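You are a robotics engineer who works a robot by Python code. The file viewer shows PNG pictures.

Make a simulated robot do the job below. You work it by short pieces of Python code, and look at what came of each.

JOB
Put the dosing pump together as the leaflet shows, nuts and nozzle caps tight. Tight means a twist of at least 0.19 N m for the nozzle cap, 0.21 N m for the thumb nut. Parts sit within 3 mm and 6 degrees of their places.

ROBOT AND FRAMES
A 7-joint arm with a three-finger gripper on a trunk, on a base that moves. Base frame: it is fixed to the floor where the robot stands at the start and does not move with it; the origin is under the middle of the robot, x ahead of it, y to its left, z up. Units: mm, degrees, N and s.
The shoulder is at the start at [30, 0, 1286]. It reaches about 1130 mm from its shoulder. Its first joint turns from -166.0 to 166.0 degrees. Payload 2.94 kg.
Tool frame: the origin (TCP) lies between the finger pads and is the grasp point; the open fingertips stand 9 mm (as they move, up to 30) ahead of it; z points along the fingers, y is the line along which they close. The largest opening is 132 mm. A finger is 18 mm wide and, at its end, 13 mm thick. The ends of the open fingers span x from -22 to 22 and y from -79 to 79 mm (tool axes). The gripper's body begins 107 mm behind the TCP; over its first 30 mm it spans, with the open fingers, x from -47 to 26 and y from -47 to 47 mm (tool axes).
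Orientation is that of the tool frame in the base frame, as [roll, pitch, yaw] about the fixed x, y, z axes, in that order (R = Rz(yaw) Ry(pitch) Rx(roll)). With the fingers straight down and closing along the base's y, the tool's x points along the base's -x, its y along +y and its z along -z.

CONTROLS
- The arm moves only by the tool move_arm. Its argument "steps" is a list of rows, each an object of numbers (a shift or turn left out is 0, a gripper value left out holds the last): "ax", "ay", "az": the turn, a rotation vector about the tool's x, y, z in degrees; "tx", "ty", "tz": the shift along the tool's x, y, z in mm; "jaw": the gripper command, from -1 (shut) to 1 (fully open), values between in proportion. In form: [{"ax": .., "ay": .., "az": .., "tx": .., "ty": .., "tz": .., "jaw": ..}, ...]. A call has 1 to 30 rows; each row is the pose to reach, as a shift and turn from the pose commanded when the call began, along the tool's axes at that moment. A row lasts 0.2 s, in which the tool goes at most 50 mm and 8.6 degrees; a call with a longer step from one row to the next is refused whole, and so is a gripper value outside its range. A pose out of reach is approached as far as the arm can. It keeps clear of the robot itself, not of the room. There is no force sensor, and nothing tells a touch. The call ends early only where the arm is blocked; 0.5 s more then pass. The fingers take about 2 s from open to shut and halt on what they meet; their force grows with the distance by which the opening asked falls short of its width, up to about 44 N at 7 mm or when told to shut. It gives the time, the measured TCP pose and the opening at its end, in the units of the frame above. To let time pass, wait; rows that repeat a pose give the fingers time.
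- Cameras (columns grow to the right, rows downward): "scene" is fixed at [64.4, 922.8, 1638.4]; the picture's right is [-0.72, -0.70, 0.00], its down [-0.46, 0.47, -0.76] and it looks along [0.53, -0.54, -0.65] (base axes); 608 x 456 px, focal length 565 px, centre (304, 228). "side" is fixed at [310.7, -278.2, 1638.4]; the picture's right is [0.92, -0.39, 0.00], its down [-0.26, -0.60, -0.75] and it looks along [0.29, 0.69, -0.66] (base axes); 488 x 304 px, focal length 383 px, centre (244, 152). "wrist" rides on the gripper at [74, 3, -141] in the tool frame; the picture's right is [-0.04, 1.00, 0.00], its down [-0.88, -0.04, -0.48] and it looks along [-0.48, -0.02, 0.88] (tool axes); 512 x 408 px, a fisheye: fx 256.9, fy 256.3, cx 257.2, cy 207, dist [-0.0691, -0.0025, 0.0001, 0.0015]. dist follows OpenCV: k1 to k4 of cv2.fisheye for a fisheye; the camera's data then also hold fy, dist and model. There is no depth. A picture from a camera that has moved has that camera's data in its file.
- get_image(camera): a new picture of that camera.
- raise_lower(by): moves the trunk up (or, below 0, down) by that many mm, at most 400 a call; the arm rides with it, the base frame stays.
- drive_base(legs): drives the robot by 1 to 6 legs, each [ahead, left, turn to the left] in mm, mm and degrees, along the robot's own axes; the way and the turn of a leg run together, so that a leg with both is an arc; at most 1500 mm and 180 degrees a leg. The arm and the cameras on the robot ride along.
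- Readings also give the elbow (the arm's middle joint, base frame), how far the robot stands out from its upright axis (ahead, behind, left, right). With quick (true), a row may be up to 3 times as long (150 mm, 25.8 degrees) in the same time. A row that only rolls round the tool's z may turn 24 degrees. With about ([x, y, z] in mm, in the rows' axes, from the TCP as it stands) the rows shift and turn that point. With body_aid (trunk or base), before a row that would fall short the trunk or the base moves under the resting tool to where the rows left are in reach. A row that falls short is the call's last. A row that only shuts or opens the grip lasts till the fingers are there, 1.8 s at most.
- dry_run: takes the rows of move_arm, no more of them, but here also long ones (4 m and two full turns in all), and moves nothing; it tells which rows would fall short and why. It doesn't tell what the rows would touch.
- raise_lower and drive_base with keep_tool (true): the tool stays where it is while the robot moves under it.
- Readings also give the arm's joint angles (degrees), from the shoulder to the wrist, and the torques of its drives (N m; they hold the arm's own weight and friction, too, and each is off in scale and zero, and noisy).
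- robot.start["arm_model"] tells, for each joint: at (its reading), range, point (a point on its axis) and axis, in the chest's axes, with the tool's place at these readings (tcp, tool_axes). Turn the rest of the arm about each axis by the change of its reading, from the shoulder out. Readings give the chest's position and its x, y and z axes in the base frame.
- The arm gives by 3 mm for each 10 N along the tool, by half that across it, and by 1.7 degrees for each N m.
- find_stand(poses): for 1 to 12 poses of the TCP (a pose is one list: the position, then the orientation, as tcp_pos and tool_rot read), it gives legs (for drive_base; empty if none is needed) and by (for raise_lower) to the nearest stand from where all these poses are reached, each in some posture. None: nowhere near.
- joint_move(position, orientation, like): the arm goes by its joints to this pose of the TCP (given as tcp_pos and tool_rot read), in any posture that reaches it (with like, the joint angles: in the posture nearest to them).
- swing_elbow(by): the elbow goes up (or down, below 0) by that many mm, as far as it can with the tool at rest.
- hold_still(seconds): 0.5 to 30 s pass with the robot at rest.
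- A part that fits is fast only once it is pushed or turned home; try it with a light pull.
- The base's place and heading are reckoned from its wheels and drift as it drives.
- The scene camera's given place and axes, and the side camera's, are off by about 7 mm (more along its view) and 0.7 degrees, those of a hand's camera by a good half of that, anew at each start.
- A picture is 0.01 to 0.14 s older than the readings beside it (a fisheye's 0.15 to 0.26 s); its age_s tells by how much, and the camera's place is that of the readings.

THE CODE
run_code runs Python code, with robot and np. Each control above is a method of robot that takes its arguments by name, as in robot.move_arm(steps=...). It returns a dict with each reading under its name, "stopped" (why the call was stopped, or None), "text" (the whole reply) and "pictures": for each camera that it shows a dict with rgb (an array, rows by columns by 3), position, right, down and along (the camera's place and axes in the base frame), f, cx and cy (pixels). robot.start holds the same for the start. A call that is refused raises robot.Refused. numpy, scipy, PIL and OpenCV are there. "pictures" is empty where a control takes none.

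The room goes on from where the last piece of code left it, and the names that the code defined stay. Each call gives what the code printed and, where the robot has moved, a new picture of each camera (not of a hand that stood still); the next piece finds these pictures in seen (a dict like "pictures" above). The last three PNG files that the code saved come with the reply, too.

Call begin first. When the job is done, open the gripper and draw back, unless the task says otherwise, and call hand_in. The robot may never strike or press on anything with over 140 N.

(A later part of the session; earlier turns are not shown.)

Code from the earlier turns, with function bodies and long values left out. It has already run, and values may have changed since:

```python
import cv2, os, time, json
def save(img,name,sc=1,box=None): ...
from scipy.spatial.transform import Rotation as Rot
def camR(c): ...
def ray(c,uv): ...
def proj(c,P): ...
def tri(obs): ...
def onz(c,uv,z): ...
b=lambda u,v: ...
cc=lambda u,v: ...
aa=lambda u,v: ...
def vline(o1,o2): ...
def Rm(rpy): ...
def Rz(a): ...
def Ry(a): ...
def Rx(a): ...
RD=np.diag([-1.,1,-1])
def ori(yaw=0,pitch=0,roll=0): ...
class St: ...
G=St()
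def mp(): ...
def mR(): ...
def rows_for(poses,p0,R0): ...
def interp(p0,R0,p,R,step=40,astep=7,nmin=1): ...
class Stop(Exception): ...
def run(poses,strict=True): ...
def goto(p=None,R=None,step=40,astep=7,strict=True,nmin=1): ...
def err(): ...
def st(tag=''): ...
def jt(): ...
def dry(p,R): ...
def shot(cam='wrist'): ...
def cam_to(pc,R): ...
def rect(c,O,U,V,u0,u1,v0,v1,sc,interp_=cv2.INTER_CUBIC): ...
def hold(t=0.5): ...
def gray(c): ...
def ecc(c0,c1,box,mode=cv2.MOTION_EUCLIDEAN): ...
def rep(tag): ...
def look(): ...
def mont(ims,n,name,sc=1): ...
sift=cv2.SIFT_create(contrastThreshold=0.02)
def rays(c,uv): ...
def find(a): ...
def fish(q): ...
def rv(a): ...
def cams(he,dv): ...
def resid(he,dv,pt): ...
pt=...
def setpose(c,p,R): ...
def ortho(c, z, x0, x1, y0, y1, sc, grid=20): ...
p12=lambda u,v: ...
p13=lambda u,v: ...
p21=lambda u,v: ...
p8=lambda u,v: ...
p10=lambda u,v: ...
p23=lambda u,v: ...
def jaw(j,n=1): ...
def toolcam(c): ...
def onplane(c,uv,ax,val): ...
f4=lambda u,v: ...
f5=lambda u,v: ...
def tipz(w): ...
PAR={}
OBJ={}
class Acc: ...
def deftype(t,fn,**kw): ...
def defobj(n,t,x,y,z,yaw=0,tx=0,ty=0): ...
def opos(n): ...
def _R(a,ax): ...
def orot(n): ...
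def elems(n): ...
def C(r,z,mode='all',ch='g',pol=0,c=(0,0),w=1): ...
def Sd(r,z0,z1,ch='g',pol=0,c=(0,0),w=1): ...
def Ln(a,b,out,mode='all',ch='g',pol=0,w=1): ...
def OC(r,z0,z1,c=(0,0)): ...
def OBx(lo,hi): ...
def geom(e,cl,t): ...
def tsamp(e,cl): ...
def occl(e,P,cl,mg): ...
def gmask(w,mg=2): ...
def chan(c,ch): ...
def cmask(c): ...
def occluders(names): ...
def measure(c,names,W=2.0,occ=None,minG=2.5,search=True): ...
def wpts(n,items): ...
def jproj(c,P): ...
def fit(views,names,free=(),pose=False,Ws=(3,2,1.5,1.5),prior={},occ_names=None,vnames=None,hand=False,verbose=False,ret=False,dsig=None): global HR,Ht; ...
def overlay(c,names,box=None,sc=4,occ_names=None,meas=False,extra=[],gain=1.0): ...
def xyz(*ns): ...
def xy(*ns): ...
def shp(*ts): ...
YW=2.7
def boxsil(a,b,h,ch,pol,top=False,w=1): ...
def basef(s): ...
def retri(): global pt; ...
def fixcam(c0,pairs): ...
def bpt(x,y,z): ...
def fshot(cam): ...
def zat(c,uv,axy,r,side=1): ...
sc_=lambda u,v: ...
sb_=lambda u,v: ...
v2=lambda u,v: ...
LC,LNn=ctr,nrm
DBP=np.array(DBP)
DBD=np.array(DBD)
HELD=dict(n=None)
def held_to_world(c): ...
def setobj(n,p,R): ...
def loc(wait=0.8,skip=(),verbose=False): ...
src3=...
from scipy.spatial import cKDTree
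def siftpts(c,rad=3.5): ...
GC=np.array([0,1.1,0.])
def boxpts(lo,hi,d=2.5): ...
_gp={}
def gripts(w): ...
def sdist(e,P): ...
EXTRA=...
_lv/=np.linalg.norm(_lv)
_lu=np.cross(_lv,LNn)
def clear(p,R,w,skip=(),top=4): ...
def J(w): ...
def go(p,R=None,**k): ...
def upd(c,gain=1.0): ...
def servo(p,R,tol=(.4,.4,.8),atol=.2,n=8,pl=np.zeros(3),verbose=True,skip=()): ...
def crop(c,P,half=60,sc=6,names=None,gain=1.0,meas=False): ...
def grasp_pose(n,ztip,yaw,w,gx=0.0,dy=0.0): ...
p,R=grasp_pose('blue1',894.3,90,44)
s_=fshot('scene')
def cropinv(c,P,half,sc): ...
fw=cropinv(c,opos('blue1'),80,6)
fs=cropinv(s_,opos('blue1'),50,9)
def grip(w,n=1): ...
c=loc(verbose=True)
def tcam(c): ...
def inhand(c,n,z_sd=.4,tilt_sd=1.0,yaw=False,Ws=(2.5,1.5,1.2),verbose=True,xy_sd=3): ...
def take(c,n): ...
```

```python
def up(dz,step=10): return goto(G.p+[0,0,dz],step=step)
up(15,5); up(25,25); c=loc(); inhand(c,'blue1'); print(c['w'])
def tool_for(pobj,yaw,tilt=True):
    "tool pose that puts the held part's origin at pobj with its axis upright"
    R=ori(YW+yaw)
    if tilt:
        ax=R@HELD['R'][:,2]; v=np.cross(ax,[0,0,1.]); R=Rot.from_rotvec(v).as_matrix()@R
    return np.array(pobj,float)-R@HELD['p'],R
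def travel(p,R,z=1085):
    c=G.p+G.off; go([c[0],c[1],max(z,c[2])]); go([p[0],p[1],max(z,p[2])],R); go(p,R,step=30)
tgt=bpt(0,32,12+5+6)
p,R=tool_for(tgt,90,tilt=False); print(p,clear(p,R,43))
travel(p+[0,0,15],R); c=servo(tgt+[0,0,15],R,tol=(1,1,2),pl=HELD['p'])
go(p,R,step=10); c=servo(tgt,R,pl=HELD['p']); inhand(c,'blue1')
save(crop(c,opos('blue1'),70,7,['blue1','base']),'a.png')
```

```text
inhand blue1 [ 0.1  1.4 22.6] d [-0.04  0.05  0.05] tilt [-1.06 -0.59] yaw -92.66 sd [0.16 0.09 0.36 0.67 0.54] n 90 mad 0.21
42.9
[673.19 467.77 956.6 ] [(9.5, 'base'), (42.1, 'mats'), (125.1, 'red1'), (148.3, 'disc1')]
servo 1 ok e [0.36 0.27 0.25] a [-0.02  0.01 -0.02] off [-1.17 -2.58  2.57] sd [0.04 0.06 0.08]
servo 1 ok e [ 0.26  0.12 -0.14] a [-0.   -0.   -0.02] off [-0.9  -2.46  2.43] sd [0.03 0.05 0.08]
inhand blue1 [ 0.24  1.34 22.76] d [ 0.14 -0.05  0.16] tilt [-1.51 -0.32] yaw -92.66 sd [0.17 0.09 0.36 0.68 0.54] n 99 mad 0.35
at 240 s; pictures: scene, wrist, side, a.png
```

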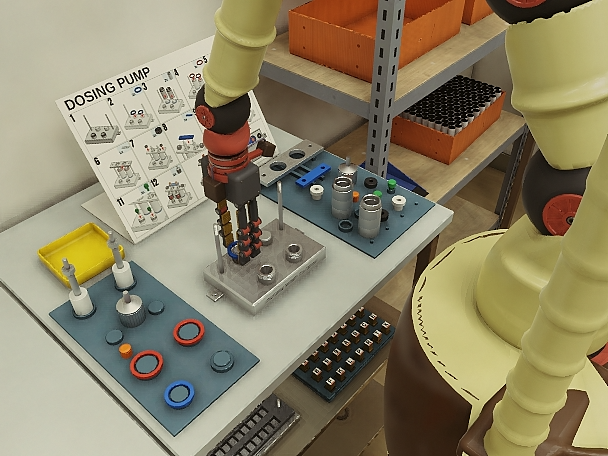

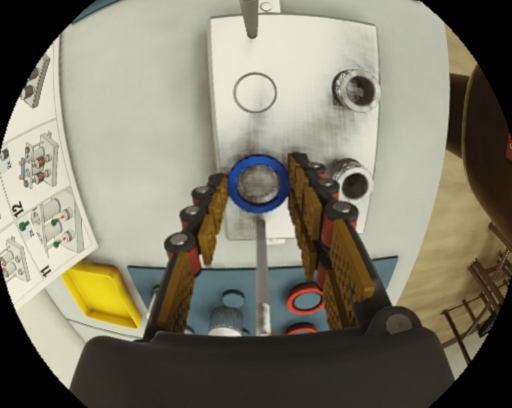

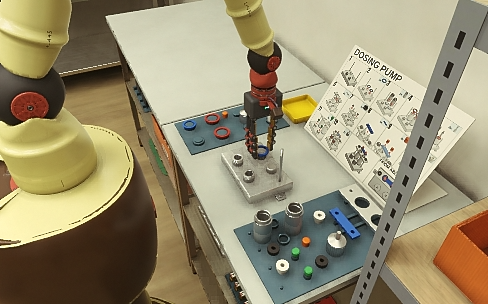

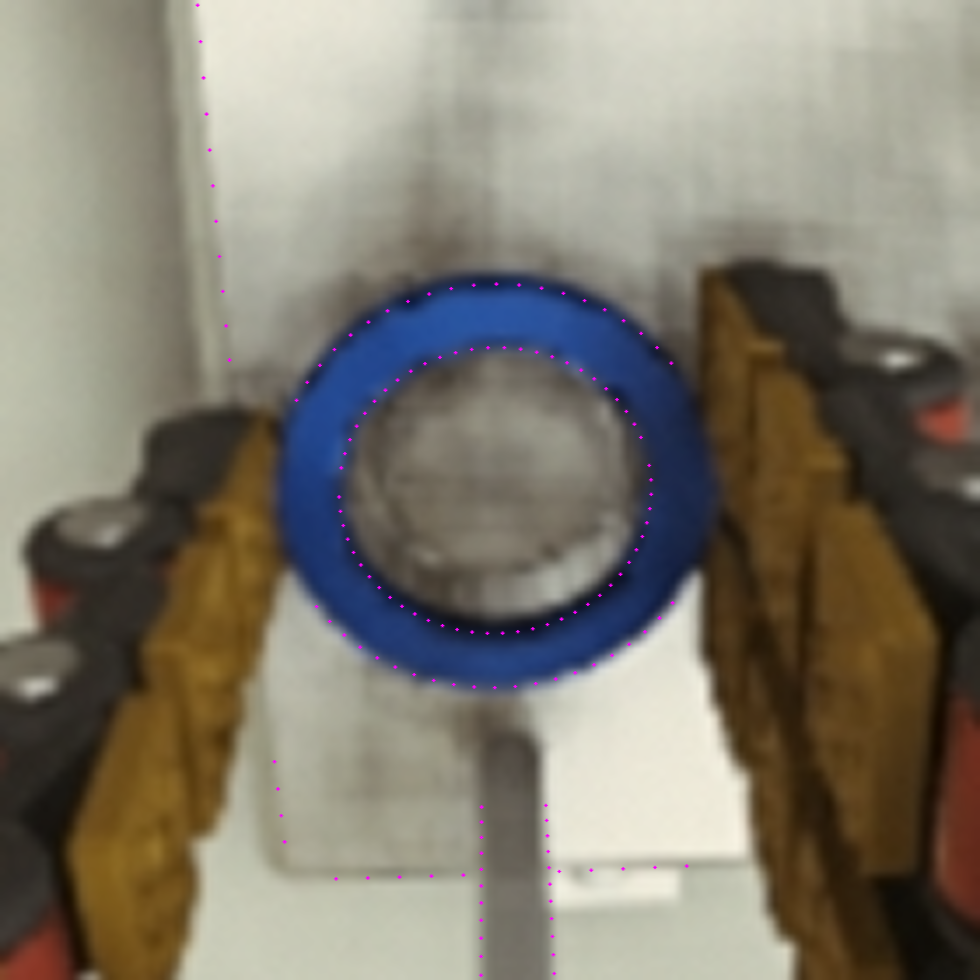

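```python
def take(c,n):
    HELD.update(n=n,p=c['R'].T@(opos(n)-c['P']),R=c['R'].T@orot(n)); HELD['p0']=HELD['p'].copy(); HELD['R0']=HELD['R'].copy()
def inhand(c,n=None,z_sd=.25,tilt_sd=.5,yaw=False,Ws=(2.5,1.5,1.2),verbose=True,xy_sd=3,keep=True):
    n=n or HELD['n']; d=tcam(c); d['mask']=gmask(c['w'],0)
    setobj(n,RD@HELD['p0'],RD@HELD['R0']); pr={n+':z':(PAR[n+':z'],z_sd),n+':tx':(PAR[n+':tx'],tilt_sd),n+':ty':(PAR[n+':ty'],tilt_sd),n+':x':(PAR[n+':x'],xy_sd),n+':y':(PAR[n+':y'],xy_sd)}
    setobj(n,RD@HELD['p'],RD@HELD['R'])
    fr=xyz(n)+[n+':tx',n+':ty']+([n+':yaw'] if yaw else [])
    sd,stt=fit([d],[n],fr,prior=pr,Ws=Ws); p=RD.T@opos(n); R=RD.T@orot(n)
    if verbose: print('inhand',n,p,'d',p-HELD['p'],'tilt',np.array([PAR[n+':tx'],PAR[n+':ty']]),'yaw %.2f'%PAR[n+':yaw'],'sd',sd,'n',len(stt[n][0]),'mad %.2f'%np.median(np.abs(stt[n][0])),'w',c['w'])
    if keep: HELD['p'],HELD['R']=p,R
    held_to_world(c); return p,R
def lower(tgt,zs,pl=None,lagmax=2.6,corr=True,off0=None,skip=()):
    "take the tool point pl down over tgt(x,y) through the heights zs; stops when the tool lags (contact)"
    pl=HELD['p'] if pl is None else pl; c=G.c; off0=(c['P']-G.p)[2] if off0 is None else off0; G.off0=off0
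    for z in zs:
        e=c['P']+c['R']@pl-np.array([tgt[0],tgt[1],z]); d=np.zeros(3)
        if corr: d[:2]=-.7*e[:2]*(np.abs(e[:2])>.15)
        d[2]=z-(G.p[2]+off0+(c['R']@pl)[2])
        goto(G.p+d,step=3); c=loc(skip=skip); q=c['P']+c['R']@pl; lag=(c['P']-G.p)[2]-off0
        print('z %.1f -> %.2f lag %.2f exy'%(z,q[2],lag),q[:2]-np.array(tgt[:2]),'offxy',(c['P']-G.p)[:2],'ang',Rot.from_matrix(c['R']@G.R.T).as_rotvec(degrees=True),'tau',c['tau'][1:4],'w',c['w'])
        if lag>lagmax: print('contact'); return False
    return True
HELD['p0']=np.array([.1,1.35,22.6]); HELD['R0']=RD.T@Rz(-92.66); inhand(c)
lower(tgt,[929.5,927,924,920,917.5])
inhand(G.c,keep=False); save(crop(G.c,opos('blue1'),70,7,['blue1','base']),'a.png')
```

```text
inhand blue1 [ 0.25  1.29 22.64] d [ 0.01 -0.05 -0.12] tilt [-0.24 -0.03] yaw -92.66 sd [0.12 0.09 0.23 0.45 0.39] n 100 mad 0.38 w 42.9
z 929.5 -> 929.66 lag 0.16 exy [-0.44  0.27] offxy [-1.46 -2.17] ang [-0.22  0.12 -0.17] tau [-33.97, -19.05, -7.74] w 42.9
z 927.0 -> 927.04 lag 0.04 exy [ 0.6  -0.21] offxy [-0.72 -2.46] ang [-0.23  0.12 -0.16] tau [-34.59, -19.64, -7.48] w 42.9
z 924.0 -> 923.85 lag -0.15 exy [0.28 0.06] offxy [-0.62 -2.32] ang [-0.25  0.13 -0.16] tau [-34.39, -19.3, -7.98] w 42.9
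z 920.0 -> 919.86 lag -0.14 exy [-0.25  0.31] offxy [-1.03 -2.06] ang [-0.3  -0.05 -0.14] tau [-33.02, -17.48, -5.64] w 42.9
z 917.5 -> 917.18 lag -0.32 exy [-0.48 -0.11] offxy [-1.38 -2.29] ang [-0.24  0.07 -0.15] tau [-33.9, -18.08, -6.85] w 42.9
inhand blue1 [ 0.64  1.21 22.5 ] d [ 0.4  -0.08 -0.13] tilt [-0.13 -0.36] yaw -92.66 sd [0.12 0.09 0.23 0.44 0.39] n 56 mad 0.16 w 42.9
at 248 s; pictures: scene, wrist, side, a.png
```

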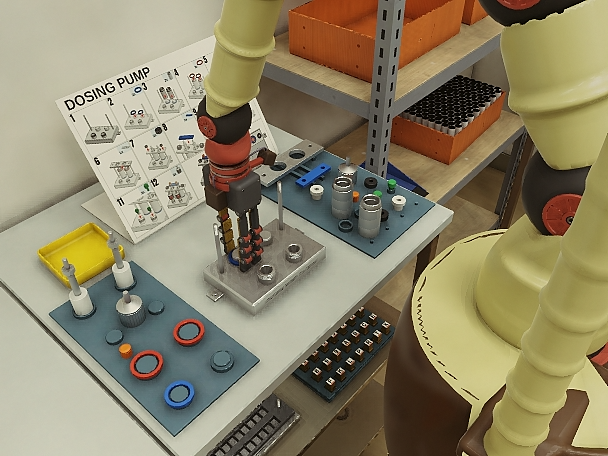

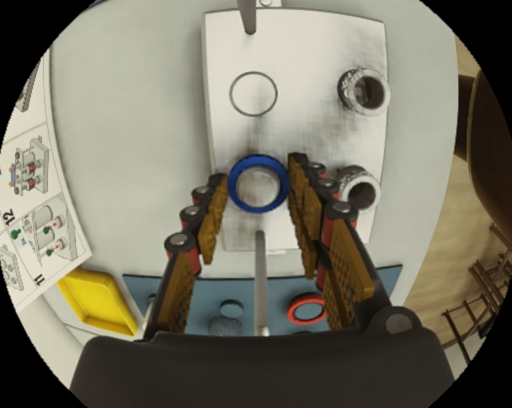

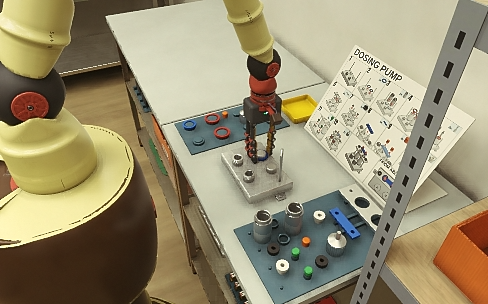

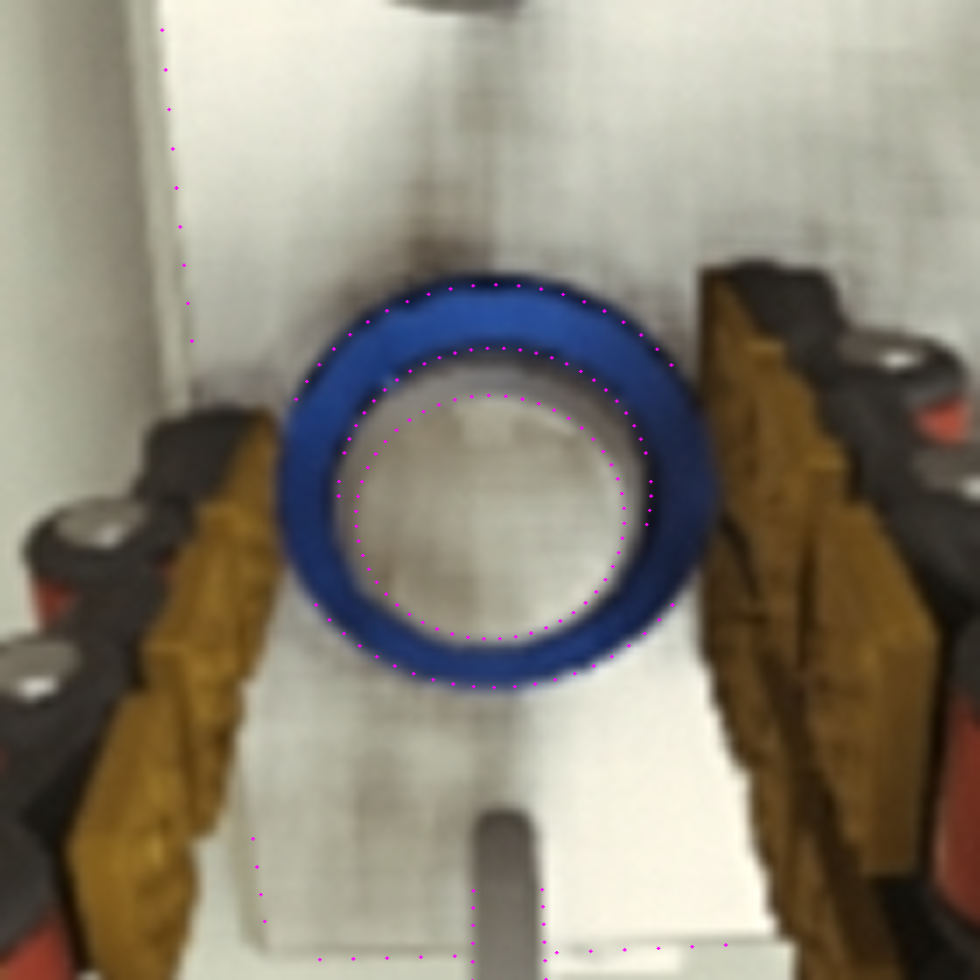

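```python
lower(tgt,[916,914.5,913.5],off0=G.off0,corr=False,lagmax=1.8)
inhand(G.c,keep=False)
def release(w):
    n=HELD['n']; held_to_world(G.c); jaw(J(w)); HELD['n']=None; return n
up(1.5); c=loc(); release(52); up(25,10); c=loc(skip=['blue1'])
setobj('blue1',bpt(0,32,5),np.eye(3)); s_=fshot('scene'); fit([c],['blue1'],xyz('blue1'),occ_names=list(OBJ),verbose=1); print(opos('blue1')-bpt(0,32,5))
save(crop(c,opos('blue1'),60,7,['blue1','base']),'a.png')
```

```text
z 916.0 -> 916.66 lag 0.65 exy [-0.44 -0.04] offxy [-1.3  -2.22] ang [-0.25  0.2  -0.16] tau [-32.64, -18.18, -7.75] w 42.9
z 914.5 -> 916.59 lag 2.09 exy [-0.43 -0.05] offxy [-1.27 -2.23] ang [-0.24  0.23 -0.17] tau [-31.49, -17.58, -7.81] w 42.9
contact
inhand blue1 [ 0.64  1.24 22.49] d [ 0.39 -0.05 -0.15] tilt [-0.17 -0.38] yaw -92.66 sd [0.12 0.1  0.23 0.44 0.38] n 58 mad 0.24 w 42.9
blue1   x=672.30(0.08) y=466.92(0.23) z=915.85(0.52) n 79 mad 0.20 
[ 0.5  -0.69 -0.16]
at 254 s; pictures: scene, wrist, side, a.png
```

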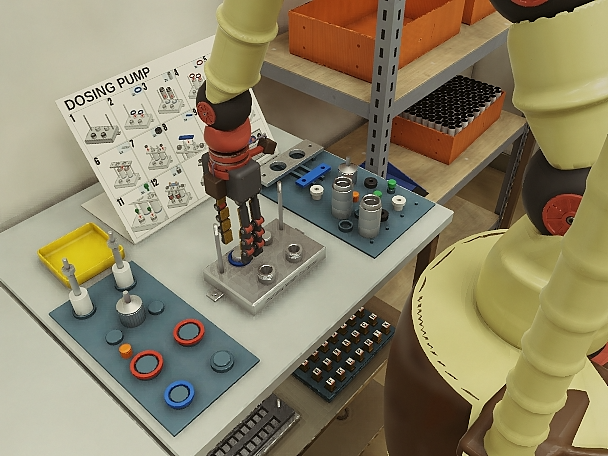

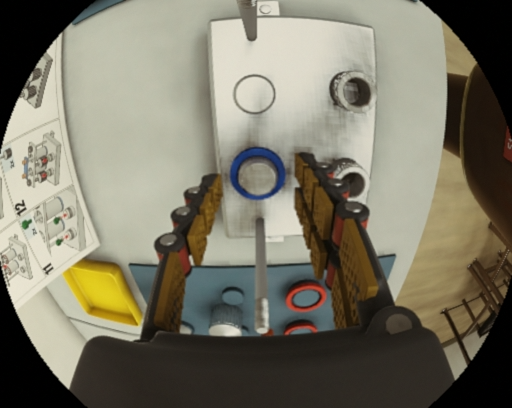

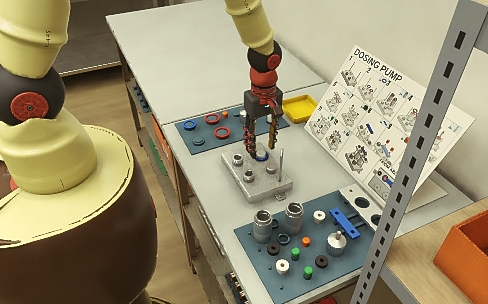

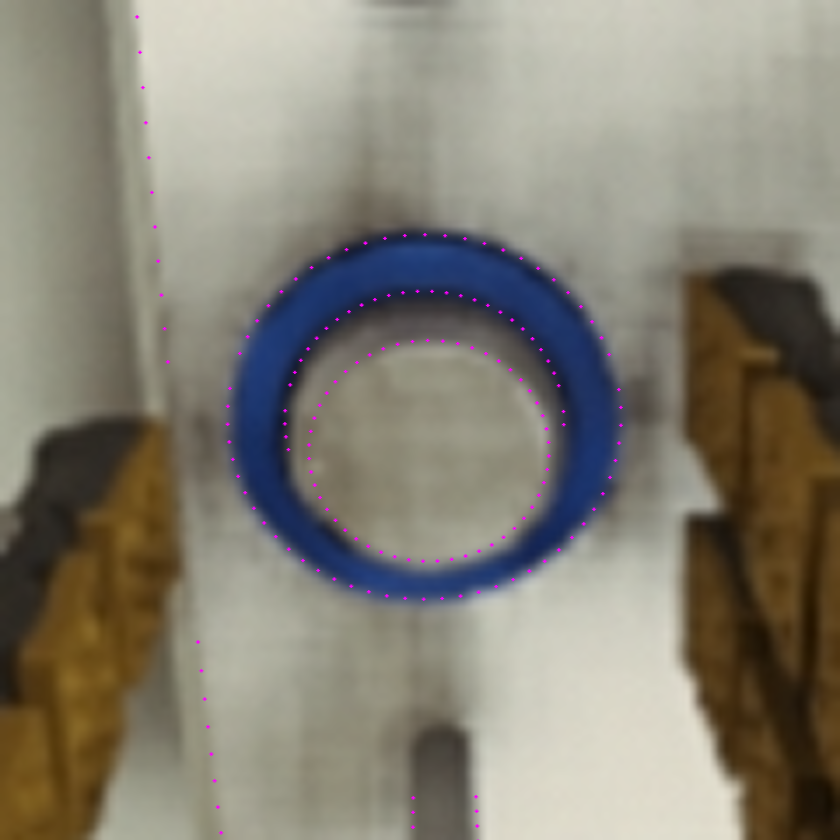

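```python
def pick(n,ztip,yaw,w,wopen,wgrip,hover=20,ztravel=1085,refit=True,tol=(.5,.5,.6),dy=0.0,gx=0.0,fityaw=False):
    p,R=grasp_pose(n,ztip,yaw,w,gx=gx,dy=dy); cl=clear(p,R,wopen,skip=[n]); print('clear',cl); assert cl[0][0]>0.8
    c0=G.p+G.off; go([c0[0],c0[1],max(ztravel,c0[2])]); jaw(J(wopen)); travel(p+[0,0,hover],R,ztravel); c=servo(p+[0,0,hover],R,tol=(.8,.8,1.5))
    if refit:
        o=opos(n); fit([c],[n],xy(n),occ_names=list(OBJ),Ws=(2,1.5)); print('refit',opos(n)-o); p,R=grasp_pose(n,ztip,yaw,w,gx=gx,dy=dy)
    go(p,R,step=8); c=servo(p,R,tol=tol); G.cpre=c
    grip(wgrip); c=loc(skip=[n]); take(c,n); print('expected',HELD['p']); inhand(c,yaw=fityaw); return c
def approach(tgt,yaw,hover=15,ztravel=1085,tilt=False,tol=(.4,.4,.8),atol=.2):
    p,R=tool_for(tgt,yaw,tilt); cl=clear(p,R,G.last['gripper_width']); print('clear',cl); assert cl[0][0]>0.8
    travel(p+[0,0,hover],R,ztravel); servo(tgt+[0,0,hover],R,tol=(1,1,2),pl=HELD['p'],atol=.3)
    go(p,R,step=8); return servo(tgt,R,pl=HELD['p'],tol=tol,atol=atol)
c=pick('blue2',894.6,90,44,54,40)
up(15,5); up(25,25); c=loc(); inhand(c)
tgt=bpt(0,-32,12+5+5); c=approach(tgt,90); inhand(c,keep=False)
save(crop(c,opos('blue2'),70,7,['blue2','base']),'a.png')
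```

```text
clear [(9.5, 'mats'), (14.9, 'red2'), (60.8, 'red1'), (74.3, 'orL')]
servo 1 ok e [ 0.26 -0.6  -0.56] a [-0.   -0.07 -0.03] off [-0.64 -3.06  1.86] sd [0.05 0.07 0.09]
refit [ 0.13 -0.17  0.  ]
servo 3 ok e [-0.35  0.4   0.02] a [ 0.01 -0.04 -0.01] off [-0.24 -2.19  1.73] sd [0.04 0.06 0.08]
expected [ 0.17  0.64 23.48]
inhand blue2 [ 0.54  1.37 23.43] d [ 0.38  0.72 -0.05] tilt [ 0.18 -0.33] yaw -92.73 sd [0.12 0.08 0.23 0.44 0.37] n 105 mad 0.22 w 43.2
inhand blue2 [ 0.62  1.35 23.51] d [ 0.08 -0.02  0.09] tilt [0.08 0.05] yaw -92.73 sd [0.12 0.09 0.23 0.44 0.37] n 93 mad 0.24 w 43.2
clear [(9.6, 'base'), (27.3, 'blue1'), (42.0, 'mats'), (130.9, 'bar2')]
servo 2 ok e [ 0.75  0.74 -1.04] a [ 0.02 -0.01  0.  ] off [-1.37 -1.61  1.44] sd [0.06 0.07 0.07]
servo 4 ok e [0.21 0.18 0.12] a [-0.02  0.03 -0.  ] off [-1.48 -2.66  2.88] sd [0.04 0.06 0.06]
inhand blue2 [ 0.58  1.43 23.56] d [-0.04  0.09  0.04] tilt [-0.13  0.07] yaw -92.73 sd [0.14 0.09 0.23 0.44 0.41] n 86 mad 0.27 w 43.2
at 286 s; pictures: scene, wrist, side, a.png
```

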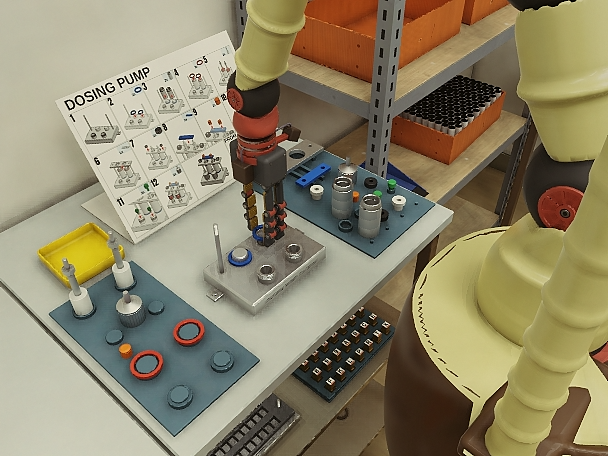

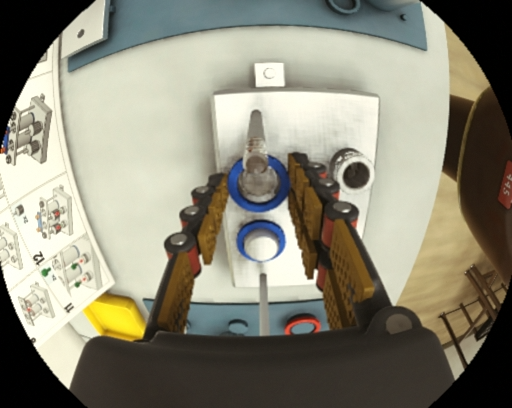

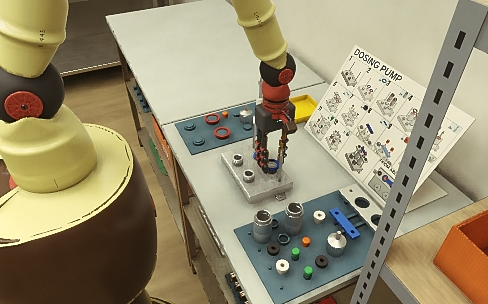

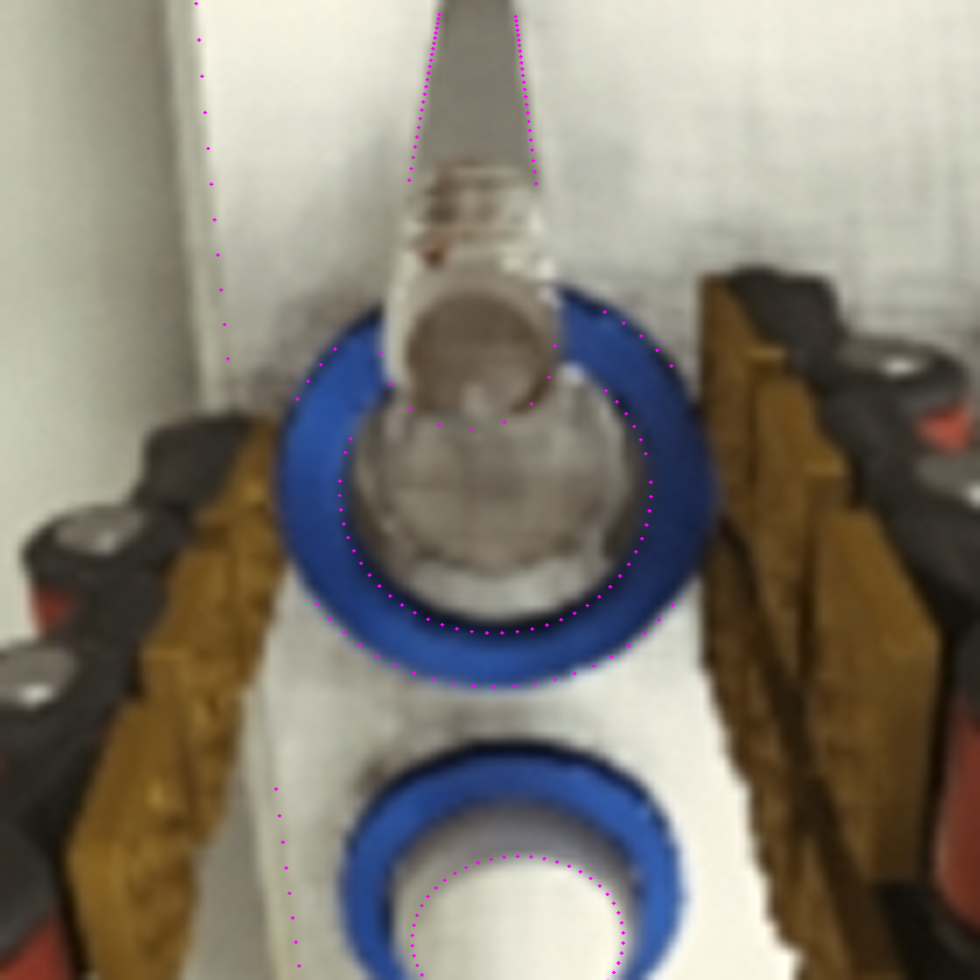

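```python
ok=lower(tgt,[929.5,927,924,920,917,915.5],lagmax=1.8)
zt=(G.c['P']+G.c['R']@HELD['p'])[2]; print(zt)
if zt<917.3:
    release(52); up(30,10); c=loc(skip=['blue2']); setobj('blue2',bpt(0,-32,5),np.eye(3)); s_=fshot('scene')
    fit([c],['blue2'],xyz('blue2'),occ_names=list(OBJ),verbose=1); print(opos('blue2')-bpt(0,-32,5))
    save(crop(c,bpt(0,0,5),80,6,['blue1','blue2','base']),'a.png')
```

```text
z 929.5 -> 928.85 lag -0.65 exy [0.52 0.2 ] offxy [-1.02 -2.51] ang [-0.18  0.04 -0.18] tau [-33.95, -19.31, -7.76] w 43.2
z 927.0 -> 926.61 lag -0.39 exy [ 0.28 -0.05] offxy [-0.9  -2.62] ang [-0.19  0.04 -0.21] tau [-33.6, -19.29, -7.5] w 43.2
z 924.0 -> 924.04 lag 0.04 exy [-0.28 -0.22] offxy [-1.28 -2.78] ang [-0.23  0.   -0.24] tau [-34.31, -20.04, -7.41] w 43.2
z 920.0 -> 919.46 lag -0.54 exy [-0.21  0.31] offxy [-1.41 -2.44] ang [-0.16 -0.   -0.22] tau [-35.13, -19.76, -8.54] w 43.2
z 917.0 -> 916.86 lag -0.14 exy [-0.69  0.34] offxy [-2.05 -2.15] ang [-0.26 -0.06 -0.22] tau [-34.08, -19.08, -7.09] w 43.2
z 915.5 -> 916.03 lag 0.52 exy [0.04 0.31] offxy [-1.76 -1.98] ang [-0.18  0.07 -0.2 ] tau [-33.73, -19.76, -8.39] w 43.2
916.0258351342461
blue2   x=674.79(0.09) y=403.21(0.37) z=915.89(0.76) n 52 mad 0.14 
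[ 0.06 -0.47 -0.12]
at 298 s; pictures: scene, wrist, side, a.png
```

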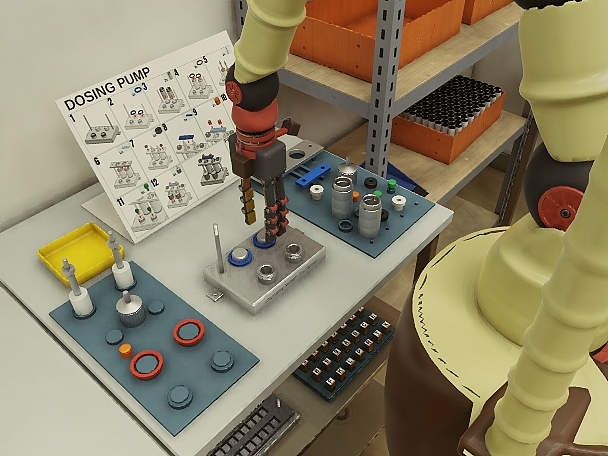

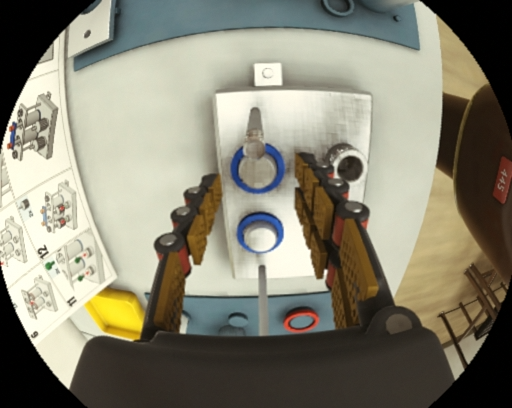

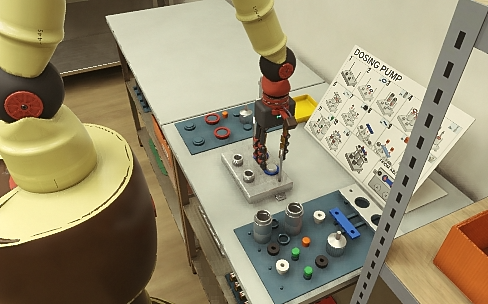

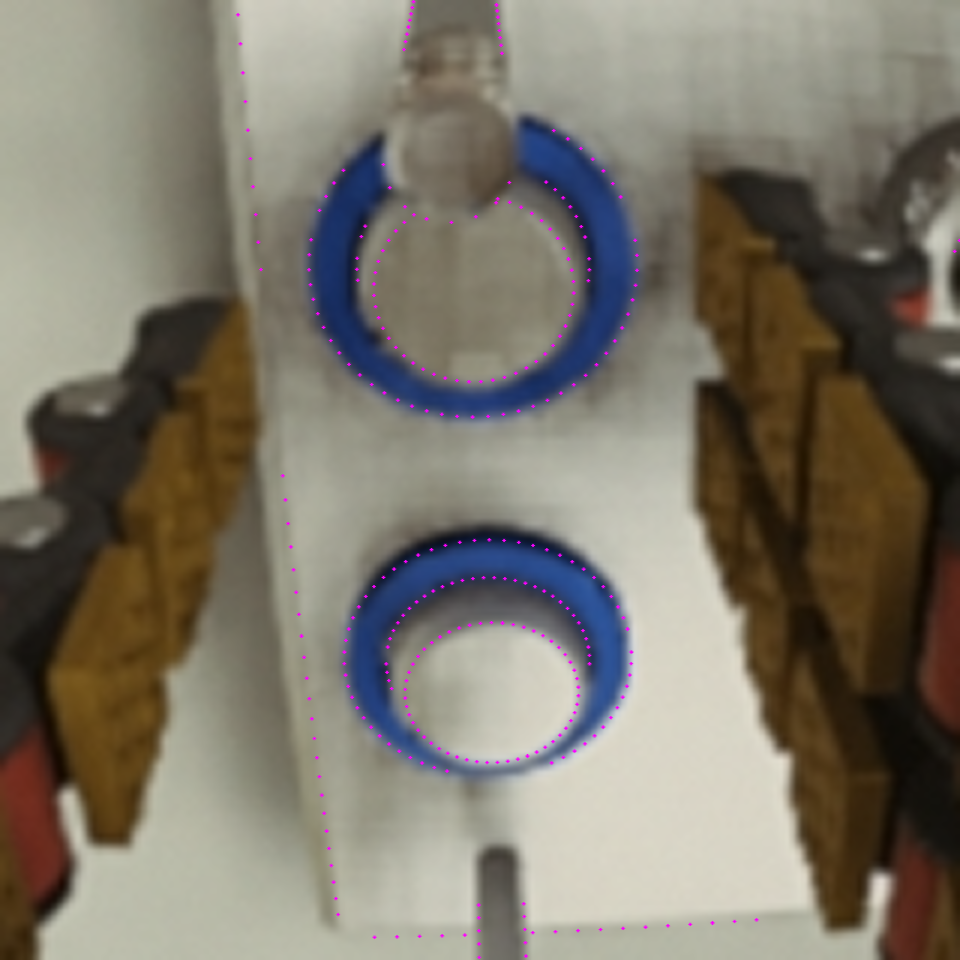

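```python
deftype('ped',lambda s:[C(s.r,0,'near2','g',1,w=.7),OC(s.r,-12,0)],r=13)
c=pick('bar2',930,90,43,54,37,hover=45,ztravel=1085); 
up(12,4); up(30,15); c=loc(); inhand(c)
p=G.p+G.off; go([p[0],p[1],1130]); go([750,435,1130]); go([750,435,1030]); c=loc(verbose=True); inhand(c,keep=False)
s_=fshot('scene'); d_=fshot('side')
save(crop(c,opos('bar2')-[0,0,30],70,7,['bar2']),'a.png')
save(np.hstack([crop(s_,opos('bar2')-[0,0,30],45,8,['bar2']),crop(d_,opos('bar2')-[0,0,30],45,8,['bar2'])]),'b.png')
```

```text
clear [(8.7, 'bar1'), (28.5, 'seat2'), (37.4, 'nut1'), (44.9, 'mats')]
servo 2 ok e [-0.75  0.32 -0.15] a [ 0.08 -0.18 -0.05] off [-2.1  -2.4   4.38] sd [0.05 0.06 0.06]
refit [-0.27 -0.27  0.  ]
servo 4 ok e [ 0.19 -0.07 -0.17] a [ 0.19 -0.03 -0.04] off [-1.59 -2.14  2.16] sd [0.04 0.04 0.05]
expected [-0.56  1.28 -7.88]
inhand bar2 [-0.46  1.37 -7.8 ] d [0.1  0.09 0.07] tilt [0.01 0.35] yaw -92.62 sd [0.14 0.12 0.24 0.47 0.41] n 53 mad 0.29 w 41.5
inhand bar2 [-0.37  1.34 -7.81] d [ 0.08 -0.04 -0.  ] tilt [0.1  0.43] yaw -92.62 sd [0.15 0.18 0.23 0.47 0.38] n 48 mad 0.30 w 41.5
loc [ 750.36  433.76 1030.36] cmd-off [-1.23 -3.38  2.53] read-off [0.76 0.66 0.66] ang [-0.19 -0.04  0.  ] sd [0.09 0.06 0.06] pts 197
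inhand bar2 [-0.03  1.16 -7.89] d [ 0.34 -0.18 -0.09] tilt [0.01 0.04] yaw -92.62 sd [0.15 0.12 0.24 0.47 0.47] n 34 mad 0.34 w 41.5
at 325 s; pictures: scene, wrist, side, a.png, b.png
```

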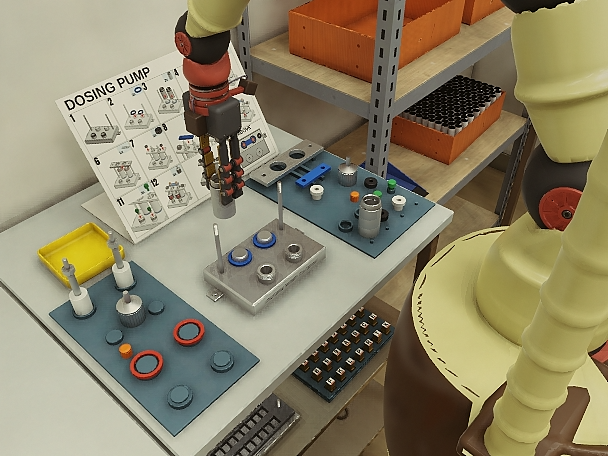

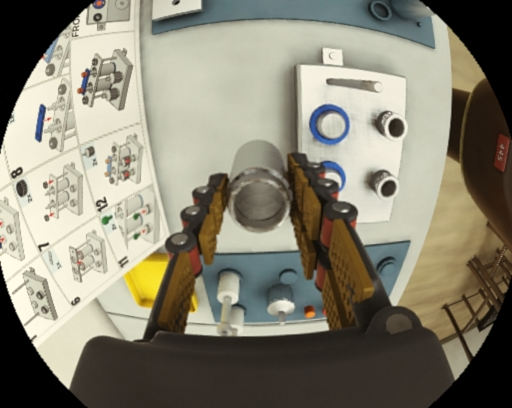

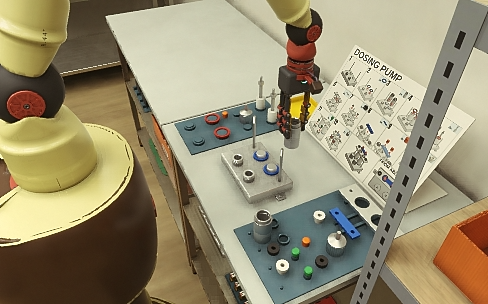

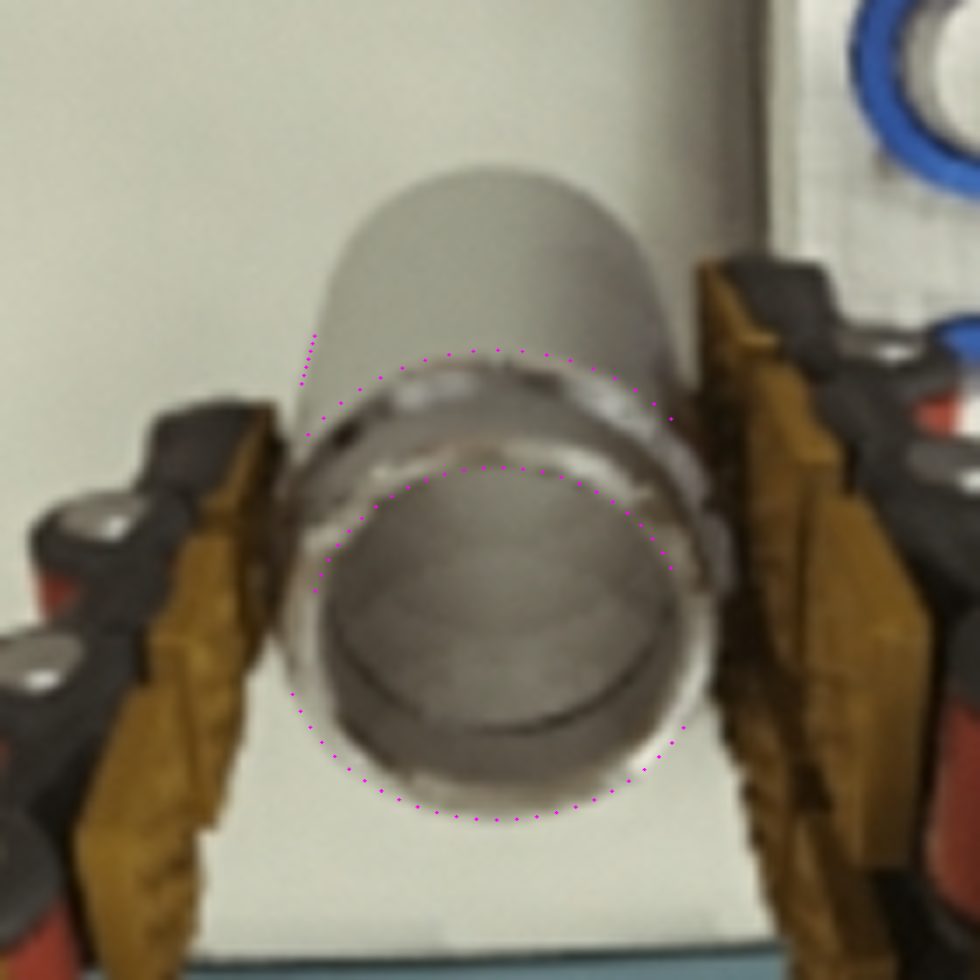

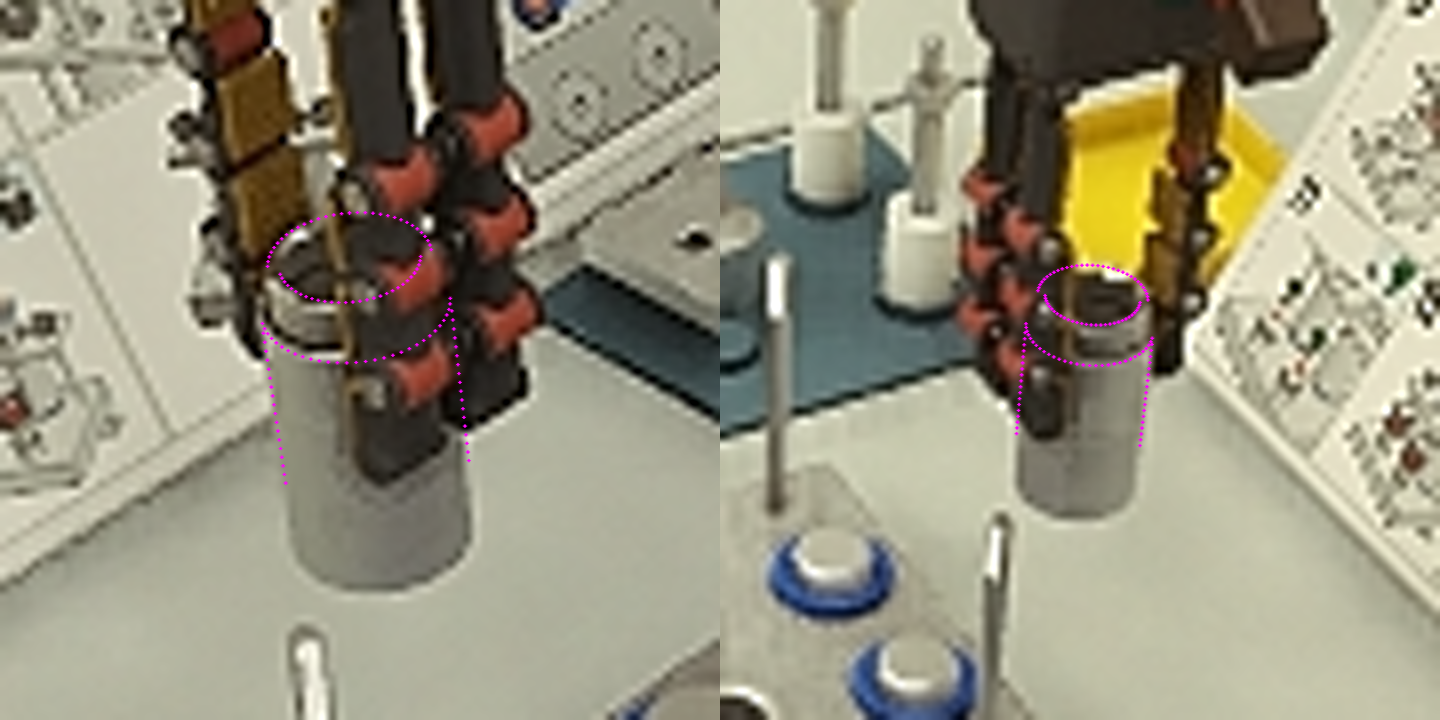

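```python
deftype('rim',lambda s:[C(s.r,0,'near','g',-1),Sd(s.r,1,30,'g',-1)],r=21.4)
def heldrim(views,n,h,t='rim',free_r=False,zsd=3):
    held_to_world(views[0]); b0=opos(n)+orot(n)@[0,0,-h]; defobj('_rim',t,*b0); views[0]['mask']=gmask(views[0]['w'],0)
    fit(views,['_rim'],xyz('_rim')+([t+'.r'] if free_r else []),Ws=(3,2,1.5,1.2),verbose=1,prior={'_rim:z':(b0[2],zsd)})
    q=opos('_rim'); out=views[0]['R'].T@(q-views[0]['P']); print('rim - expected',q-b0,'tool',out); G.rimov=[crop(v,q+[0,0,10],40,8,['_rim']) for v in views]; del OBJ['_rim']; return out
b3=heldrim([c,s_,d_],'bar2',81,free_r=True); mont(G.rimov,3,'a.png'); 
b1=heldrim([c],'bar2',b3[2]-HELD['p'][2],zsd=.1); b2=heldrim([s_,d_],'bar2',81) if False else None
print(HELD['p'])
```

```text
_rim    x=749.25(0.08) y=434.02(0.15) z=957.62(0.32) n 152 mad 0.09 
rim.r=21.30(0.11)
rim - expected [0.39 0.33 0.45] tool [-0.08  1.08 72.74]
_rim    x=749.21(0.09) y=433.97(0.10) z=957.62(0.10) n 47 mad 0.09 
rim - expected [ 0.34  0.28 -0.  ] tool [-0.04  1.12 72.74]
[-0.37  1.34 -7.81]
at 325 s; pictures: a.png
```

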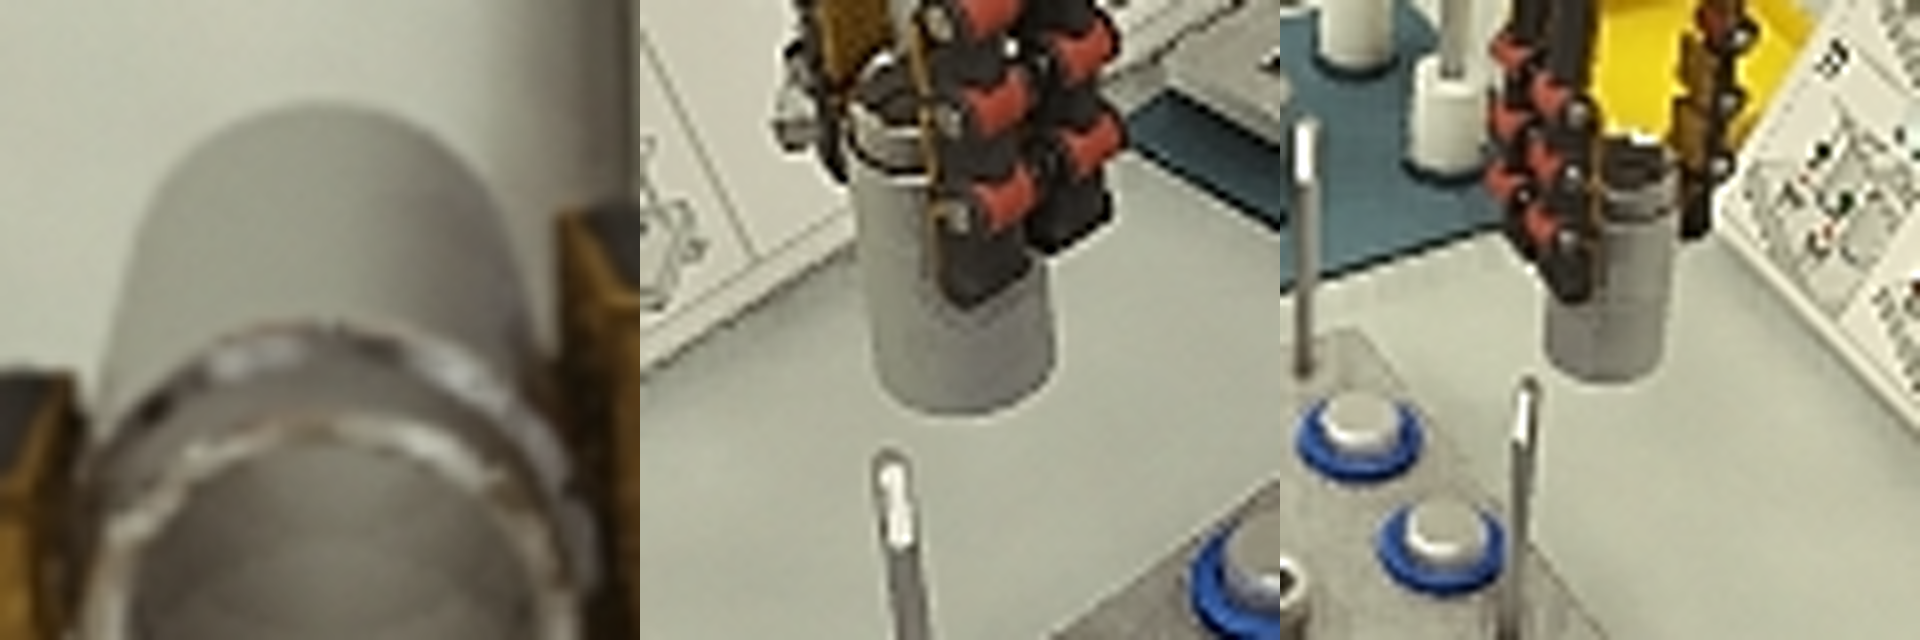

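```python
def approach(tgt,yaw,pl=None,hover=15,ztravel=1085,tilt=False,tol=(.4,.4,.8),atol=.2,R=None):
    pl=HELD['p'] if pl is None else pl
    if R is None: R=tool_for(tgt,yaw,tilt)[1]
    p=np.array(tgt)-R@pl; cl=clear(p,R,G.last['gripper_width']); print('clear',cl); assert cl[0][0]>0.8
    travel(p+[0,0,hover],R,ztravel); servo(tgt+[0,0,hover],R,tol=(1,1,2),pl=pl,atol=.3)
    go(p,R,step=8); return servo(tgt,R,pl=pl,tol=tol,atol=atol)
HELD['p']=np.array([-.2,1.25,-7.85]); HELD['R']=RD.T@Rz(-92.6); pl=np.array([-.08,1.1,72.7])
tgt=bpt(0,32,12+6); c=approach(tgt,90,pl,ztravel=1125)
ok=lower(tgt,[925.5,923,920.5,918,916,914.5],pl=pl,lagmax=1.8)
s_=fshot('scene'); save(np.hstack([crop(G.c,bpt(0,32,20),60,6,['bar2','blue1']),crop(s_,bpt(0,32,30),45,8,['bar2','blue1'])]),'a.png')
```

```text
clear [(28.0, 'base'), (57.9, 'blue1'), (63.1, 'blue2'), (87.2, 'mats')]
servo 2 ok e [ 0.75  0.73 -0.39] a [ 0.16  0.14 -0.09] off [-2.32 -3.12  2.41] sd [0.08 0.07 0.09]
servo 8 NOT OK e [-1.2   0.43  0.31] a [ 0.15  0.26 -0.03] off [-2.04 -0.96  2.38] sd [0.07 0.07 0.09]
z 925.5 -> 925.98 lag 0.47 exy [ 0.03 -0.45] offxy [-1.64 -1.55] ang [0.03 0.32 0.1 ] tau [-35.05, -21.75, -9.78] w 41.5
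z 923.0 -> 923.45 lag 0.44 exy [-0.21  0.29] offxy [-1.84 -1.05] ang [-0.04  0.35  0.1 ] tau [-34.88, -21.93, -9.65] w 41.5
z 920.5 -> 921.71 lag 1.21 exy [-0.5   0.13] offxy [-2.37 -1.06] ang [0.01 0.27 0.09] tau [-35.4, -21.48, -9.61] w 41.5
z 918.0 -> 917.68 lag -0.32 exy [-0.2  -0.21] offxy [-2.36 -1.35] ang [-0.03  0.32  0.08] tau [-35.6, -21.83, -9.67] w 41.5
z 916.0 -> 916.68 lag 0.68 exy [-0.71 -0.62] offxy [-3.1  -1.94] ang [-0.01  0.26  0.07] tau [-34.45, -21.89, -9.8] w 41.5
z 914.5 -> 916.63 lag 2.13 exy [-0.51 -0.58] offxy [-3.26 -2.33] ang [-0.01  0.36  0.04] tau [-32.51, -20.47, -9.57] w 41.5
contact
at 351 s; pictures: scene, wrist, side, a.png
```

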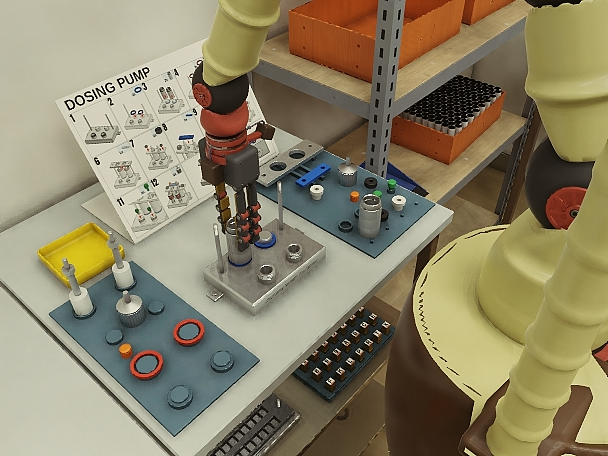

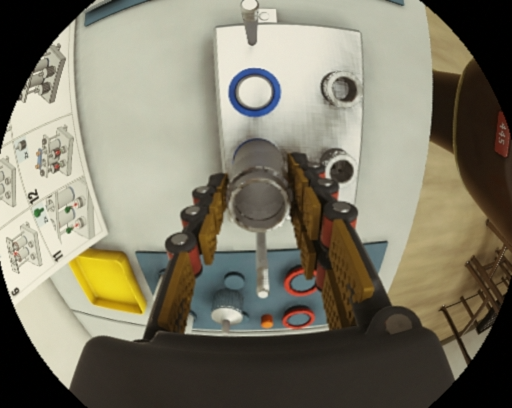

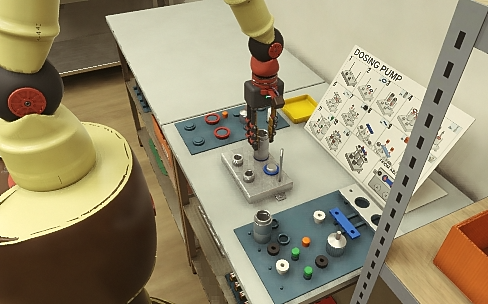

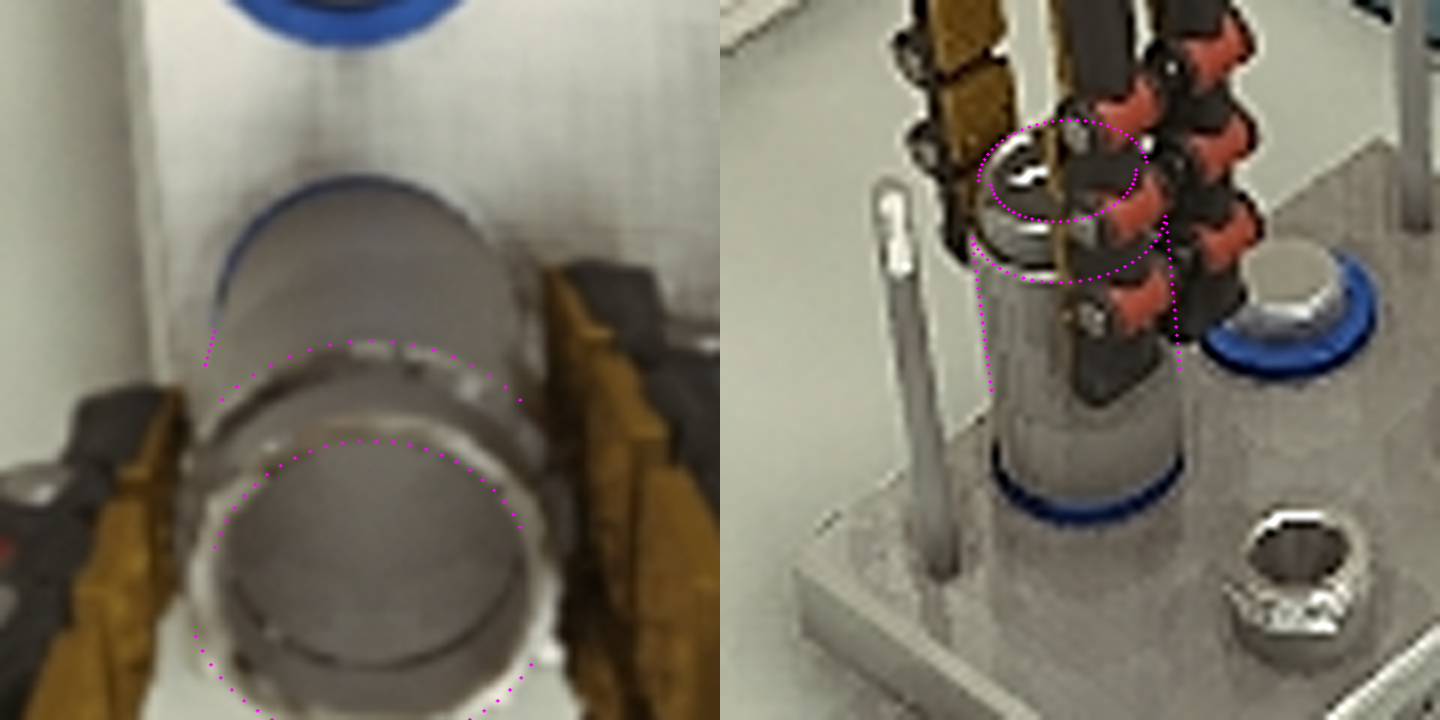

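```python
R_=ori(YW+90)
c=servo(bpt(0,32,6.5),R_,tol=(.25,.25,.8),atol=.45,n=10,pl=pl)
release(52); up(20,8); c=loc(skip=['bar2']); up(30,15); c2=loc(skip=['bar2']); 
setobj('bar2',bpt(0,32,86),np.eye(3))
save(np.hstack([crop(c,opos('bar2'),60,6,['bar2']),crop(c2,opos('bar2'),60,6,['bar2'])]),'a.png')
```

```text
servo 4 ok e [-0.16 -0.02 -0.06] a [ 0.1  -0.33 -0.02] off [-2.18 -1.66  3.58] sd [0.06 0.07 0.09]
at 360 s; pictures: scene, wrist, side, a.png
```

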